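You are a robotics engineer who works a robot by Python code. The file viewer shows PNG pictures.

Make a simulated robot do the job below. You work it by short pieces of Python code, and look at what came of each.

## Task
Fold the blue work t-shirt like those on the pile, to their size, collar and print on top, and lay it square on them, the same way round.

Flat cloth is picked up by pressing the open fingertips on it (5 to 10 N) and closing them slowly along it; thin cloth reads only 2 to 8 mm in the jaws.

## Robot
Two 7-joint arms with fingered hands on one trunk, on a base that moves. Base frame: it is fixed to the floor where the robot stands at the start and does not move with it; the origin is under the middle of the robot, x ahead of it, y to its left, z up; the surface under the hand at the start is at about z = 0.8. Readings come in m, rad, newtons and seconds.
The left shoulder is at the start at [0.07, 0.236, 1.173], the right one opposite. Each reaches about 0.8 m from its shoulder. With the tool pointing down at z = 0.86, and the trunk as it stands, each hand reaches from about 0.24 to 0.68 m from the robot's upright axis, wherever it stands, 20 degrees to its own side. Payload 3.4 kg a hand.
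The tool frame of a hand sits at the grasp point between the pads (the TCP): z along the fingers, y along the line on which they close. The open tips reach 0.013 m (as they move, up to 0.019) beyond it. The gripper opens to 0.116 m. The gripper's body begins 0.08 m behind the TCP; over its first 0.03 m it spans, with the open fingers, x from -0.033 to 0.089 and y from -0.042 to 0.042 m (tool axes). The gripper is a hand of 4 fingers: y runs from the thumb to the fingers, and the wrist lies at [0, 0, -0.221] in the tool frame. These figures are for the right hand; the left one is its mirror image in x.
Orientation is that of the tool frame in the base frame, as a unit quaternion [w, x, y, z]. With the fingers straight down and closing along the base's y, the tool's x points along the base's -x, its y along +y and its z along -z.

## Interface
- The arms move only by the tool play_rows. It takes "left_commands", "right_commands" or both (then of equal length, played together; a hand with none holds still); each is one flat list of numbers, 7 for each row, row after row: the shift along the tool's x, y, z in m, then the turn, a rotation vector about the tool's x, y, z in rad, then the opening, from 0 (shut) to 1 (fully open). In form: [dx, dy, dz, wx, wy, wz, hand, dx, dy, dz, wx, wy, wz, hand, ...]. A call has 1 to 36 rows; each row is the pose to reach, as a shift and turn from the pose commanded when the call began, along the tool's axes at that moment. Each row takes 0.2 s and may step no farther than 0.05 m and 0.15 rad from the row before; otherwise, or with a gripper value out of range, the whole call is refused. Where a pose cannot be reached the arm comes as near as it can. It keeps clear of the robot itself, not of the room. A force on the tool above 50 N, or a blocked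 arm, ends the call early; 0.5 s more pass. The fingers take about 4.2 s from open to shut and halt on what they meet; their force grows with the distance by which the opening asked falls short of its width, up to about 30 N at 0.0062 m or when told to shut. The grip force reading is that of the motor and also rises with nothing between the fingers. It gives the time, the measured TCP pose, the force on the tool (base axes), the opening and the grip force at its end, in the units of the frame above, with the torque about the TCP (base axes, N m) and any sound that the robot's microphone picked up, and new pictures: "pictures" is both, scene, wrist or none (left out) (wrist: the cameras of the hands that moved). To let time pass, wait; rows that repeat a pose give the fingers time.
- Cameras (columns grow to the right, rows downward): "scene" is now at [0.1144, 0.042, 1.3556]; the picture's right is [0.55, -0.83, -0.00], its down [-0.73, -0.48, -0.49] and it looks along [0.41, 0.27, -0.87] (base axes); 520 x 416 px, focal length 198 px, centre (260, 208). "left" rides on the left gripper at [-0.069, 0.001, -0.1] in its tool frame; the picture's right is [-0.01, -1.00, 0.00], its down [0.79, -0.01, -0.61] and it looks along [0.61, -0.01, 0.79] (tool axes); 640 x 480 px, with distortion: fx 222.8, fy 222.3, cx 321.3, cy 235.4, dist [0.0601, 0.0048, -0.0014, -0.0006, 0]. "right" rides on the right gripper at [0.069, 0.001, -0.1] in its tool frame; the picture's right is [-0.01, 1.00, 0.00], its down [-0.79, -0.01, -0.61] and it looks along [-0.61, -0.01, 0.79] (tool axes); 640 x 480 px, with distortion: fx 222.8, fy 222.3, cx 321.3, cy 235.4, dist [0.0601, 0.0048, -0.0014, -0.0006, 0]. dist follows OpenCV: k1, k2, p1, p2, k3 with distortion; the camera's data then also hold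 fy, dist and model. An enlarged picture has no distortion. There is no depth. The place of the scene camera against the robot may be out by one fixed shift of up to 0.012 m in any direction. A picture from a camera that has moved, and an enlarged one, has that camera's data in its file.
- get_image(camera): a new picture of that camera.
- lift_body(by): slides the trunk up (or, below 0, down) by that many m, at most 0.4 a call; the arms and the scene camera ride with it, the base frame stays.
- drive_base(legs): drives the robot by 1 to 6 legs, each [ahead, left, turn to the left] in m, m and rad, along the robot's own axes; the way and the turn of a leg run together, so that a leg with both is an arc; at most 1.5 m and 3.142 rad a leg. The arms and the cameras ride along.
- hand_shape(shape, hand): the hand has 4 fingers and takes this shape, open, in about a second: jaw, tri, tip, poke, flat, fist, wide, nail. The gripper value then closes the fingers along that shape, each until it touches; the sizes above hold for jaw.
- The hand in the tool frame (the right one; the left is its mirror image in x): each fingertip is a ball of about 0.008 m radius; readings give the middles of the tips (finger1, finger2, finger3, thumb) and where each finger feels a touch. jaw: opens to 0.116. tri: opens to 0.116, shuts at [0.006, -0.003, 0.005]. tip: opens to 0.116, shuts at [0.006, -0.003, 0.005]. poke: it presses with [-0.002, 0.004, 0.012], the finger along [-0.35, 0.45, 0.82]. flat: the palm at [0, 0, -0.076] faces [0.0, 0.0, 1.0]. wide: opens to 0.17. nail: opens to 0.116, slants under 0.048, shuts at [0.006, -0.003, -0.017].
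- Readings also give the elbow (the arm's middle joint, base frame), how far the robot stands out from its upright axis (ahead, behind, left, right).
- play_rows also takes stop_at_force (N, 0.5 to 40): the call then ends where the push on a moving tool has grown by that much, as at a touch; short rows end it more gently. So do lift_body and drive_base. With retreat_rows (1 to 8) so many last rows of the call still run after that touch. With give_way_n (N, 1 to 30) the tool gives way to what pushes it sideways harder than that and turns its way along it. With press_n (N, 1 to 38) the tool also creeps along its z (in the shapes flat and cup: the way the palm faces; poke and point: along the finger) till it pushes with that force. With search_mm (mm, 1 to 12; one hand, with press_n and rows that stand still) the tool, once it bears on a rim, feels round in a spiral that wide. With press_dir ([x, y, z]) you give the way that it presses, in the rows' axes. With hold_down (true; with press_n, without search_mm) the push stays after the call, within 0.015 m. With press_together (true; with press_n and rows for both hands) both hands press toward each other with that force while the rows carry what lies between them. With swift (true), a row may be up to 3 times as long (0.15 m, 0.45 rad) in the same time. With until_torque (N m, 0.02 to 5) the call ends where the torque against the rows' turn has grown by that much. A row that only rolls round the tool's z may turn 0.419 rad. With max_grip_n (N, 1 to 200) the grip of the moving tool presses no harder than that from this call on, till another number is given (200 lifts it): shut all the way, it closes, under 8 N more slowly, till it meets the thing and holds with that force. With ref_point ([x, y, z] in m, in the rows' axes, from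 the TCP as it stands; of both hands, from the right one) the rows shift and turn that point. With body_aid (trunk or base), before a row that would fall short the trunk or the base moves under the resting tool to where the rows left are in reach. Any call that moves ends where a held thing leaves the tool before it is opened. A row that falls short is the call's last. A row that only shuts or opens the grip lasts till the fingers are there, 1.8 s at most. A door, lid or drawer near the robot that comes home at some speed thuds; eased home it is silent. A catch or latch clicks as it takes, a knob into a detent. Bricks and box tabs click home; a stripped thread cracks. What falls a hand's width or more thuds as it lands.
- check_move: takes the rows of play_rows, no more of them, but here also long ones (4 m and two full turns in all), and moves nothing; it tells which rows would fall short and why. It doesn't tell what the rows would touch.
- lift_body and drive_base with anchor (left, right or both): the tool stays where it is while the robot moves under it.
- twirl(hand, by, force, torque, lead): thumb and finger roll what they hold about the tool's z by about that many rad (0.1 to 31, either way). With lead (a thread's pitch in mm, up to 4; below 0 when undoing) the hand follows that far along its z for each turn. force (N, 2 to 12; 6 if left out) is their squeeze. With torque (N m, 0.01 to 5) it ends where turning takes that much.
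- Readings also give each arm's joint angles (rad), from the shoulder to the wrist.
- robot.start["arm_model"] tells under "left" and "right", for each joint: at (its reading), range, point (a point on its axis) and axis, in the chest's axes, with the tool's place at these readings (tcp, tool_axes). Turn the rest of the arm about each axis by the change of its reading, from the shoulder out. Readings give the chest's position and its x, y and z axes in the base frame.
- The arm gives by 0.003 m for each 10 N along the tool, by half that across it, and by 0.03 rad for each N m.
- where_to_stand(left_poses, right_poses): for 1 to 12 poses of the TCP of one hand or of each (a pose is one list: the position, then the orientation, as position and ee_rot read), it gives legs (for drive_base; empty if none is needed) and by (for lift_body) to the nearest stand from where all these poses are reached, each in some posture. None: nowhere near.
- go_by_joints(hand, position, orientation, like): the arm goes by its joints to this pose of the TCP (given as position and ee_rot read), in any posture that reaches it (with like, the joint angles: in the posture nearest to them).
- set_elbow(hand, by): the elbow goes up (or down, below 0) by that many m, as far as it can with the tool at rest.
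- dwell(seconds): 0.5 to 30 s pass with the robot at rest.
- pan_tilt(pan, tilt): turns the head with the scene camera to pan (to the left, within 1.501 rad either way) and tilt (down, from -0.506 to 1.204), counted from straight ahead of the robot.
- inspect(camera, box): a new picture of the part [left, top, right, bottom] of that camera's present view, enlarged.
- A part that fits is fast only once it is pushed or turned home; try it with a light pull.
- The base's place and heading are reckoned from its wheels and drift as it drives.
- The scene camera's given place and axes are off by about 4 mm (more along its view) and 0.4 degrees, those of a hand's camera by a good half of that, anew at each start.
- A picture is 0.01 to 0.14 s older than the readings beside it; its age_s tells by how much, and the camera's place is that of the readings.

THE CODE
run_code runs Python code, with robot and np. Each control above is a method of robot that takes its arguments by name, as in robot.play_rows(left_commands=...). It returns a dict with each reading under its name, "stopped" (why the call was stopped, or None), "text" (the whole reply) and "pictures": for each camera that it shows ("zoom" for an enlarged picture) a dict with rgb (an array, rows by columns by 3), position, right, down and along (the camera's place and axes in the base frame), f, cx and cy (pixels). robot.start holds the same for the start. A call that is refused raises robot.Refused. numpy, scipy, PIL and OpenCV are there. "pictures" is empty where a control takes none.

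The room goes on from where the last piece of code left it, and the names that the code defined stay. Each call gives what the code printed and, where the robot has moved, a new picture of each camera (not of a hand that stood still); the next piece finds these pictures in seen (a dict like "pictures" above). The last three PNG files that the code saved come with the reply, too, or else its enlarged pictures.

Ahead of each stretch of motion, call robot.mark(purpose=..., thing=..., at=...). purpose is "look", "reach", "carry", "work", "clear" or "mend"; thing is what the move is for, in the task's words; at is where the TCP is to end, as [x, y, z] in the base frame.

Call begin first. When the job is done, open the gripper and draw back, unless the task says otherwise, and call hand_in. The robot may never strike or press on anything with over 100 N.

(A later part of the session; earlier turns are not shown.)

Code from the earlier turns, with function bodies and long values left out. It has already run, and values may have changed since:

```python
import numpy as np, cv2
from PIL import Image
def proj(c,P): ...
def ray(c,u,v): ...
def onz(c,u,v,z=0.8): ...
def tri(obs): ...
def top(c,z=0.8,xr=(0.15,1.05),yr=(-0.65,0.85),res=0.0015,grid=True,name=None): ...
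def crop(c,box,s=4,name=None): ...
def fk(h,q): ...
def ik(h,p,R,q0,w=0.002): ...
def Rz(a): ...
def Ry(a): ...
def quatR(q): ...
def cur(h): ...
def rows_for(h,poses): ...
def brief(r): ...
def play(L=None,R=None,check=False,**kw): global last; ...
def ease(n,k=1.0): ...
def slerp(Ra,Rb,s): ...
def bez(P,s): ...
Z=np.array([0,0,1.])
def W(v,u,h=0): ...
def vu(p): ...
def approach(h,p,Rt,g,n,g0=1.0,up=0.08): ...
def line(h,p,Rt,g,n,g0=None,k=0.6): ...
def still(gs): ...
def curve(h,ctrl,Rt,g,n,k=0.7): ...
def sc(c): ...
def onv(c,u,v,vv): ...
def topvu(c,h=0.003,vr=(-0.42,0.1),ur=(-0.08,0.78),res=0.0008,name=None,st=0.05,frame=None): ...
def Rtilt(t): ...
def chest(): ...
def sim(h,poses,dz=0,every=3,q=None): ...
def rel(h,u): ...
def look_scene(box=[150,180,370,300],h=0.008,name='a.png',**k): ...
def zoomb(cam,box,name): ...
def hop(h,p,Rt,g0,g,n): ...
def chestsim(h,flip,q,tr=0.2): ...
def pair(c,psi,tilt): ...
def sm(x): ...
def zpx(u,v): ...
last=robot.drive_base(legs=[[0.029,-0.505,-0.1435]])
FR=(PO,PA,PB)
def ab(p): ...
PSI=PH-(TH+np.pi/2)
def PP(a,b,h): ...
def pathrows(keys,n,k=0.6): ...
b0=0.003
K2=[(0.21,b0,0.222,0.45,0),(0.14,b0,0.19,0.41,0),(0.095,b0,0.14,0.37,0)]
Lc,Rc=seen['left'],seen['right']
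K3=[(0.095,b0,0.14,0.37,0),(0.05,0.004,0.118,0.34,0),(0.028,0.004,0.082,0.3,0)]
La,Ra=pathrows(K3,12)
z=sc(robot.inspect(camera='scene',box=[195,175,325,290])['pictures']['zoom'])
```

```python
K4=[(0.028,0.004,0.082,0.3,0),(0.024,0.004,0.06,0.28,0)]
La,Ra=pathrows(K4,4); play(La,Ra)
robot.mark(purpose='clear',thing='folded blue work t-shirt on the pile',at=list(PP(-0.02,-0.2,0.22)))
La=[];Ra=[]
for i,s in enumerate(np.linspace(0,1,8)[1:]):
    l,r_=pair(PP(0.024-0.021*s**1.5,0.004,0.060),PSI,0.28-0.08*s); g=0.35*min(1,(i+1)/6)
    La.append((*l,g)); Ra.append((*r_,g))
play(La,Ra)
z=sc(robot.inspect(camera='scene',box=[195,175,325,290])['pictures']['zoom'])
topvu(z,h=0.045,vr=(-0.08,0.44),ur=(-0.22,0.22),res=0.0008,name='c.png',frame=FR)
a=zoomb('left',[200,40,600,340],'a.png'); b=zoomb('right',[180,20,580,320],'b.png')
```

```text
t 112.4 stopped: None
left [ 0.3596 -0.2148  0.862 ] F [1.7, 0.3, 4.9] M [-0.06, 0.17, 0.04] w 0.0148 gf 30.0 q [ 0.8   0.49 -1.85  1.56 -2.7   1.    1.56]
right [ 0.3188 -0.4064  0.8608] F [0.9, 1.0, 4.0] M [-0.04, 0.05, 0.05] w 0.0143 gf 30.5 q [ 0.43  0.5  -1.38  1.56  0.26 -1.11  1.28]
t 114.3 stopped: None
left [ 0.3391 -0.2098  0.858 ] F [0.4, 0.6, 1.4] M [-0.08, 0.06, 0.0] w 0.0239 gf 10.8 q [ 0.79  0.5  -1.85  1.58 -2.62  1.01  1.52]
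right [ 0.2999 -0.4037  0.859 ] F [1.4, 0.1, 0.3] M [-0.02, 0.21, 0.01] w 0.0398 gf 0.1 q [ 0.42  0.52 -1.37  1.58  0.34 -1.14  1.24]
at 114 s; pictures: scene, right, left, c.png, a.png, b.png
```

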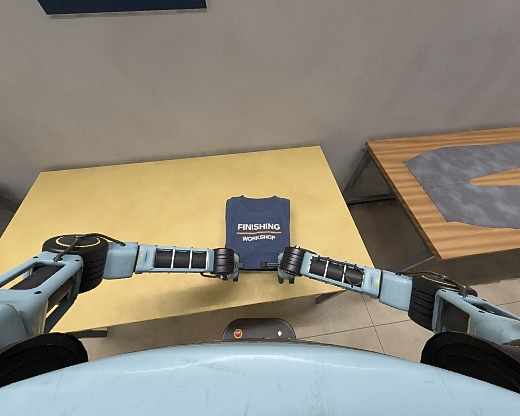

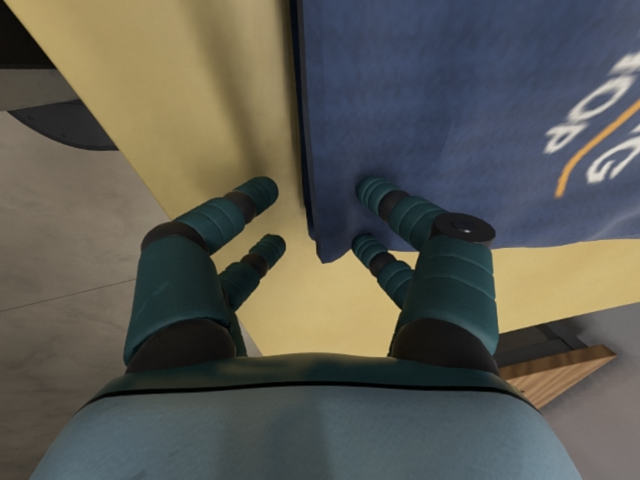

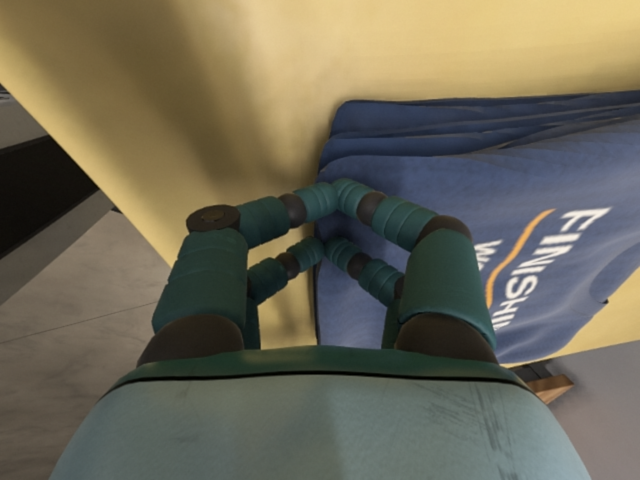

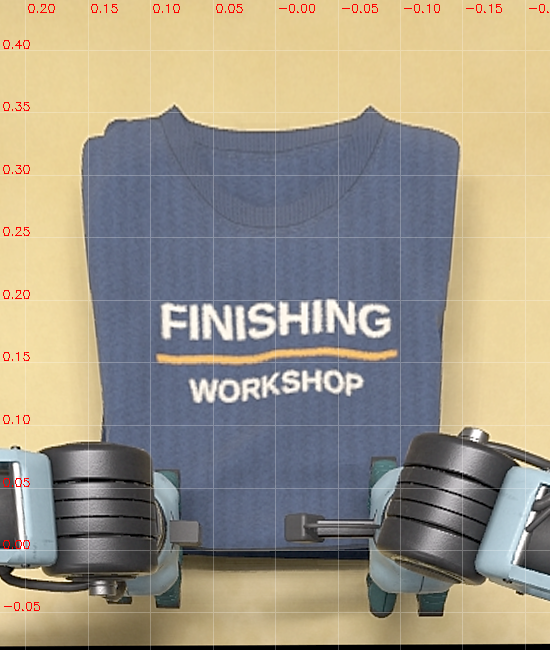

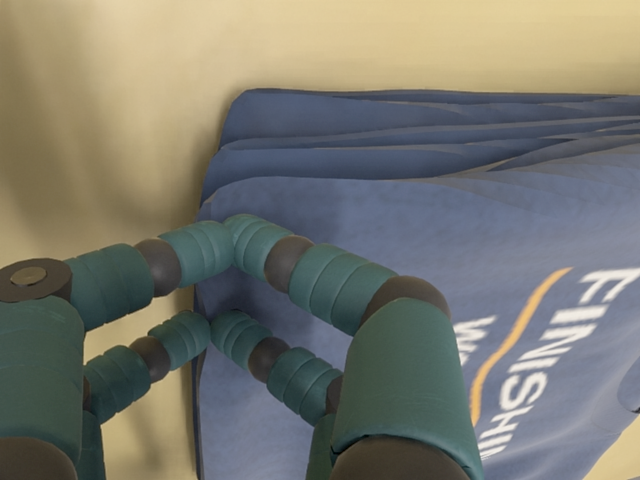

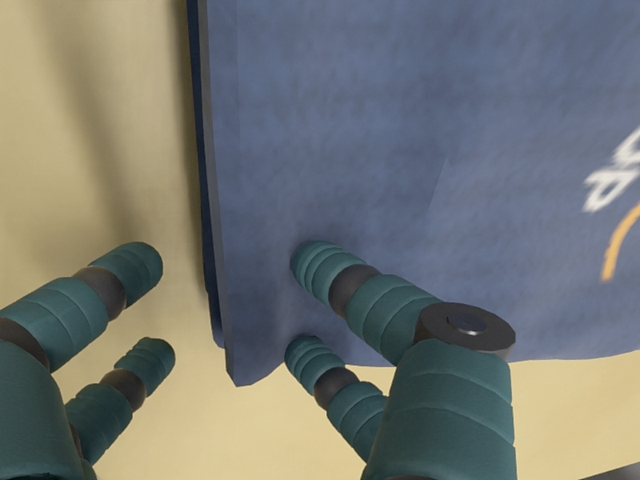

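```python
print(last['text'])
a=zoomb('left',[270,160,390,280],'a.png')
```

```text
time_s: 114.3
left_position: [0.3391, -0.2098, 0.858]
left_ee_rot: [0.065, -0.621, 0.777, -0.077]
left_wrist_force: [0.4, 0.6, 1.4]
left_moment: [-0.08, 0.06, 0.0]
left_width: 0.0239
left_finger_force: 10.8
left_shape: jaw
left_fingertips: [[-0.019, -0.0026, -0.0067], [0.019, 0.0049, -0.0017], [0.019, -0.0099, -0.0008], [-0.0196, -0.0107, -0.0014]]
left_joint angles: [0.791, 0.497, -1.85, 1.58, -2.62, 1.012, 1.52]
left_elbow: [0.286, 0.05, 1.25]
right_position: [0.2999, -0.4037, 0.859]
right_ee_rot: [0.077, 0.77, 0.63, 0.064]
right_wrist_force: [1.4, 0.1, 0.3]
right_moment: [-0.02, 0.21, 0.01]
right_width: 0.0398
right_finger_force: 0.1
right_shape: jaw
right_fingertips: [[0.019, 0.0273, 0.0055], [-0.0191, 0.028, 0.0049], [-0.0189, -0.0281, 0.0045], [0.0203, -0.0285, 0.0047]]
right_joint angles: [0.417, 0.515, -1.37, 1.585, 0.342, -1.14, 1.243]
right_elbow: [0.085, -0.613, 1.205]
left joints allow a turn about the tool's z of: [5.061, -1.92]
right joints allow a turn about the tool's z of: [2.618, -5.061]
trunk travel left (down, up): [-0.94, 0.0]
robot x, y, heading: [-0.0182, -0.2393, -0.197]
stands out: [0.4, 0.26, 0.41, 0.42]
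chest position: [-0.0184, -0.2392, 1.4333]
chest axes: [[0.9807, -0.1955, -0.0021], [0.1955, 0.9807, 0.0], [0.002, -0.0004, 1.0]]
head pan, tilt: [-0.002, 1.0]
at 114 s; pictures: a.png
```

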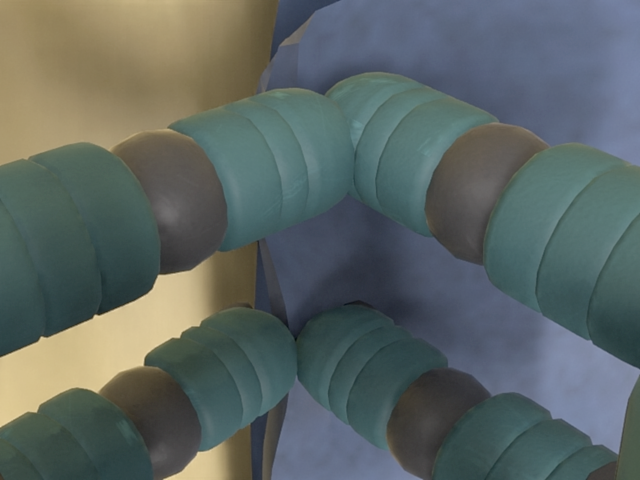

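```python
La=[];Ra=[]
for i,s in enumerate(ease(6,0.5)):
    l,r_=pair(PP(0.003-0.004*s,0.004,0.060+0.024*s),PSI,0.2); g=0.35+0.3*min(1,(i+1)/5)
    La.append((*l,g)); Ra.append((*r_,g))
play(La,Ra); print(last['left_fingertips'])
```

```text
t 116.8 stopped: None
left [ 0.3346 -0.2099  0.8841] F [0.5, 0.3, 1.2] M [-0.03, 0.14, -0.01] w 0.077 gf 0.1 q [ 0.82  0.55 -1.83  1.69 -2.6   1.08  1.52]
right [ 0.296  -0.4014  0.8836] F [0.7, 0.7, -0.4] M [-0.12, 0.11, -0.01] w 0.0754 gf 0.0 q [ 0.42  0.55 -1.35  1.69  0.35 -1.23  1.26]
[[-0.0189, 0.0457, 0.0054], [0.019, 0.0459, 0.0051], [0.0179, -0.046, 0.005], [-0.0192, -0.0462, 0.0053]]
at 117 s; pictures: scene, right, left
```

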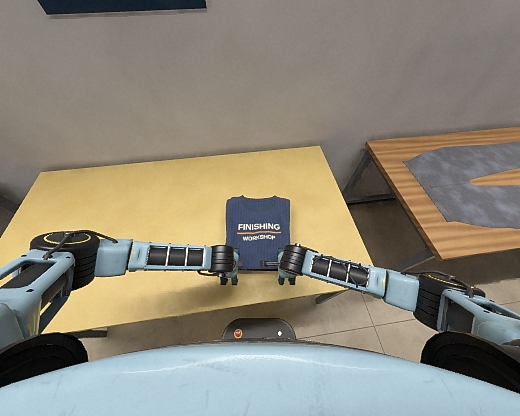

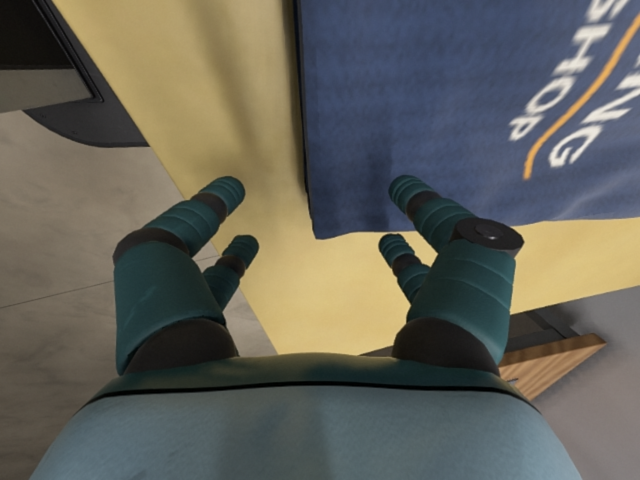

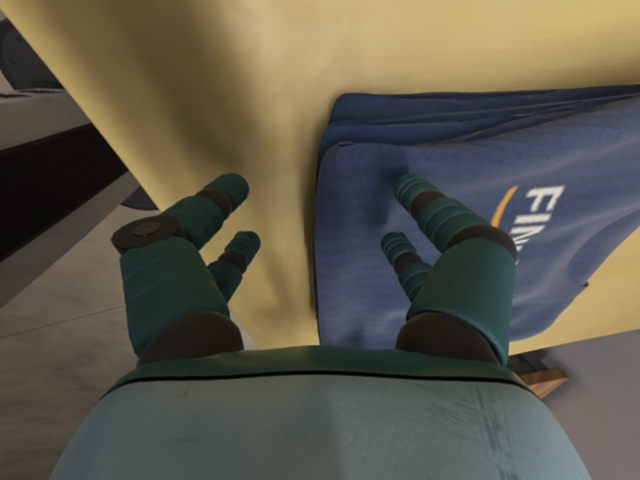

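```python
robot.mark(purpose='clear',thing='folded blue work t-shirt on the pile',at=list(PP(0.06,-0.27,0.2)))
l,r_=pair(PP(0,0,0),PSI,0.05)
def away(h,b,Rt,n=12):
    p0,Ra=cur(h)
    return [(bez([p0,p0+Z*0.08,PP(0.06,b,0.2)],s),slerp(Ra,Rt,s),0.65+0.35*min(1,s*1.3)) for s in ease(n,0.7)]
La,Ra=away('left',0.27,l[1]),away('right',-0.27,r_[1])
c=play(La,Ra,check=True)
if c['text'].startswith('every row'): play(La,Ra)
z=sc(robot.inspect(camera='scene',box=[195,180,325,285])['pictures']['zoom'])
Image.fromarray((255*(z['rgb']/255.)**0.6).astype(np.uint8)).resize((1040,832),Image.LANCZOS).save('z.png')
topvu(z,h=0.047,vr=(-0.08,0.44),ur=(-0.22,0.22),res=0.0006,name='c.png',frame=FR)
a=zoomb('left',[250,140,600,400],'a.png')
```

```text
every row is in reach
left fingertips at the last pose, as now bent (base frame): [[0.387, -0.029, 0.992], [0.379, -0.066, 0.992], [0.468, -0.086, 0.997], [0.477, -0.049, 0.997]]
right fingertips at the last pose, as now bent (base frame): [[0.367, -0.577, 0.997], [0.36, -0.615, 0.997], [0.271, -0.597, 0.993], [0.278, -0.559, 0.993]]
t 119.6 stopped: None
left [ 0.4274 -0.0577  1.0001] F [0.0, 0.4, -0.3] M [-0.04, 0.01, 0.02] w 0.116 gf 0.1 q [ 1.1   1.08 -1.7   1.89 -2.03  1.1   0.91]
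right [ 0.3194 -0.5871  1.    ] F [0.5, 0.2, 0.1] M [-0.03, 0.11, 0.01] w 0.116 gf 0.1 q [ 0.57  1.06 -1.08  1.89  0.98 -1.29  0.8 ]
at 120 s; pictures: scene, right, left, z.png, c.png, a.png
```

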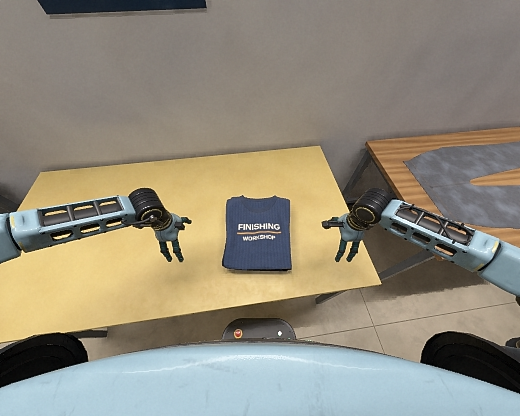

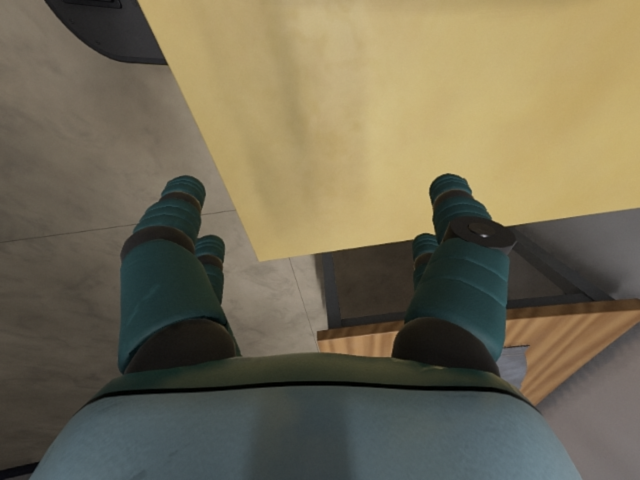

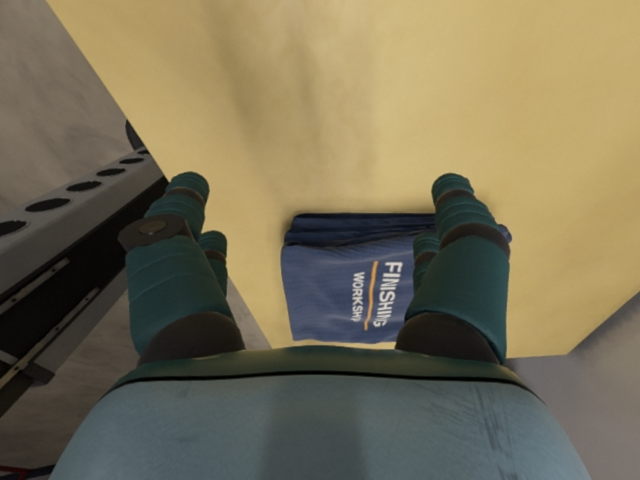

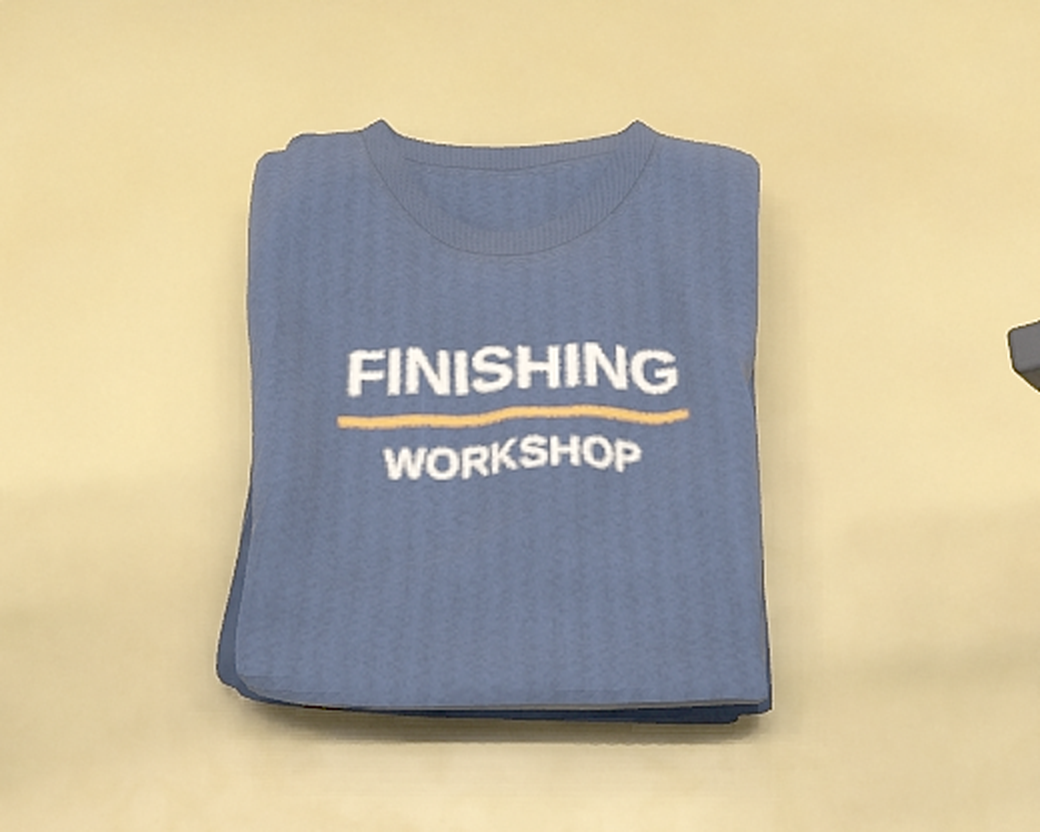

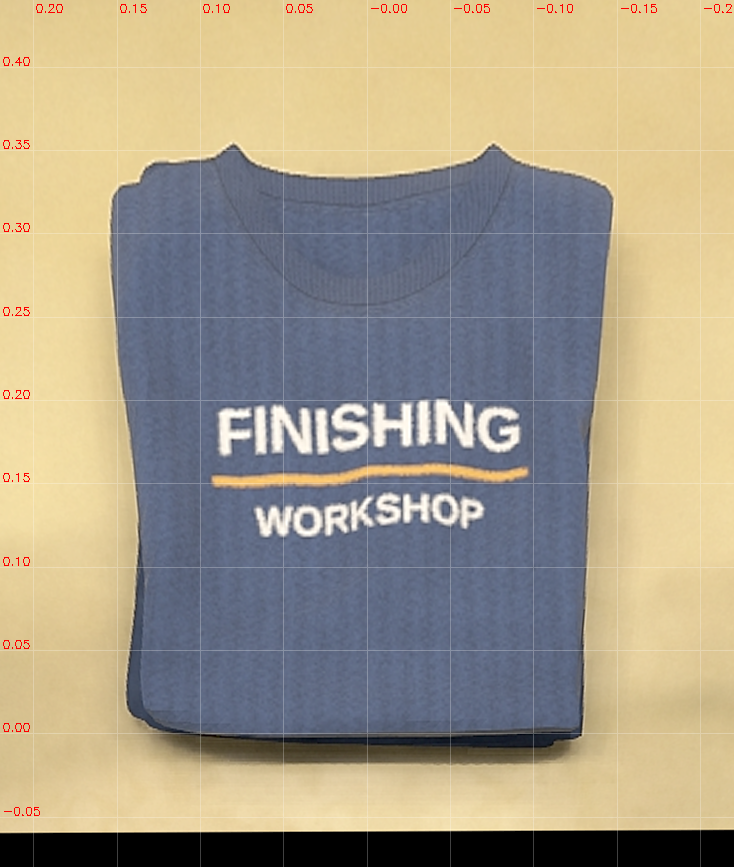

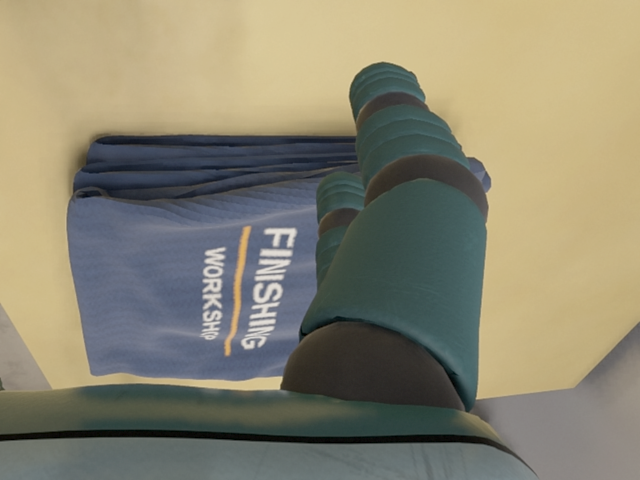

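```python
for nm,o in (('bar L',[(a,247,226),(z,169,211)]),('bar R',[(a,227,356),(z,344.5,207)]),('near R',[(a,91,374),(z,383,349)]),('near L',[(a,70,203),(z,120,340)]),('W',[(a,224,249),(z,193,225)]),('F top',[(a,296,229),(z,175,176)])):
    p,e=tri(o); print(nm,ab(p),np.round(e,1))
zz=sc(robot.inspect(camera='scene',box=[215,188,305,278])['pictures']['zoom'])
Image.fromarray(np.clip(255*(zz['rgb']/255.)**0.8*2.0-60,0,255).astype(np.uint8)).resize((1040,832),Image.LANCZOS).save('z.png')
a2=robot.inspect(camera='left',box=[275,195,435,315])['pictures']['zoom']
Image.fromarray(np.clip(255*(a2['rgb']/255.)**0.6*1.3-20,0,255).astype(np.uint8)).resize((1024,768),Image.LANCZOS).save('a.png')
```

```text
bar L [0.1499 0.0917 0.0517] [1.4 1. ]
bar R [ 0.1514 -0.0959  0.0599] [1.  0.9]
near R [ 0.0018 -0.1255  0.0556] [0.4 0.4]
near L [0.0092 0.1294 0.0564] [0.5 0.4]
W [0.1335 0.0651 0.0517] [1.1 0.9]
F top [0.1911 0.0877 0.054 ] [1.5 1. ]
at 120 s; pictures: z.png, a.png
```

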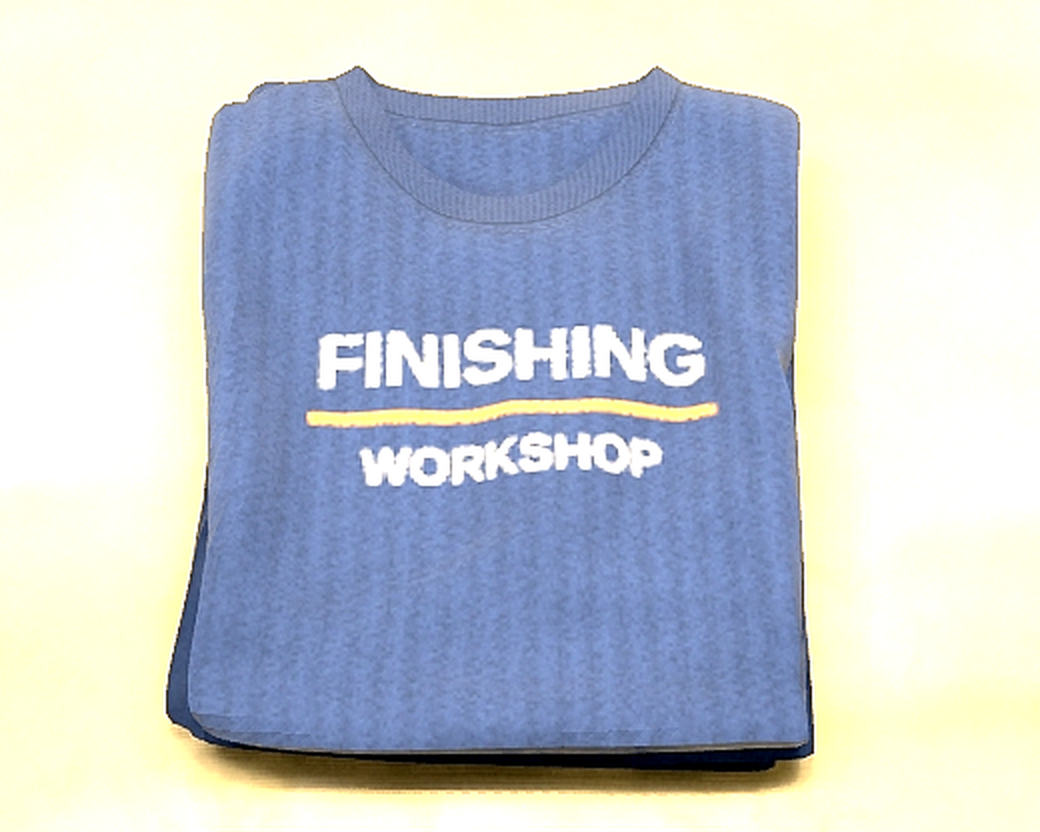

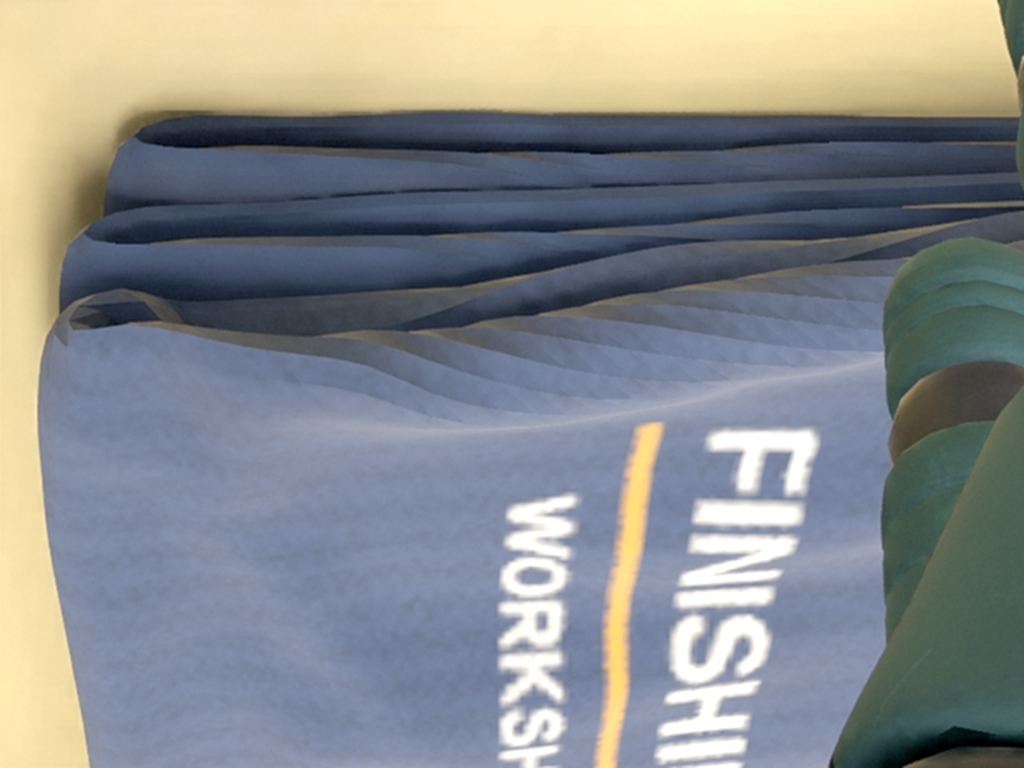

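Request:
hand_in()

```text
Handed in.
```

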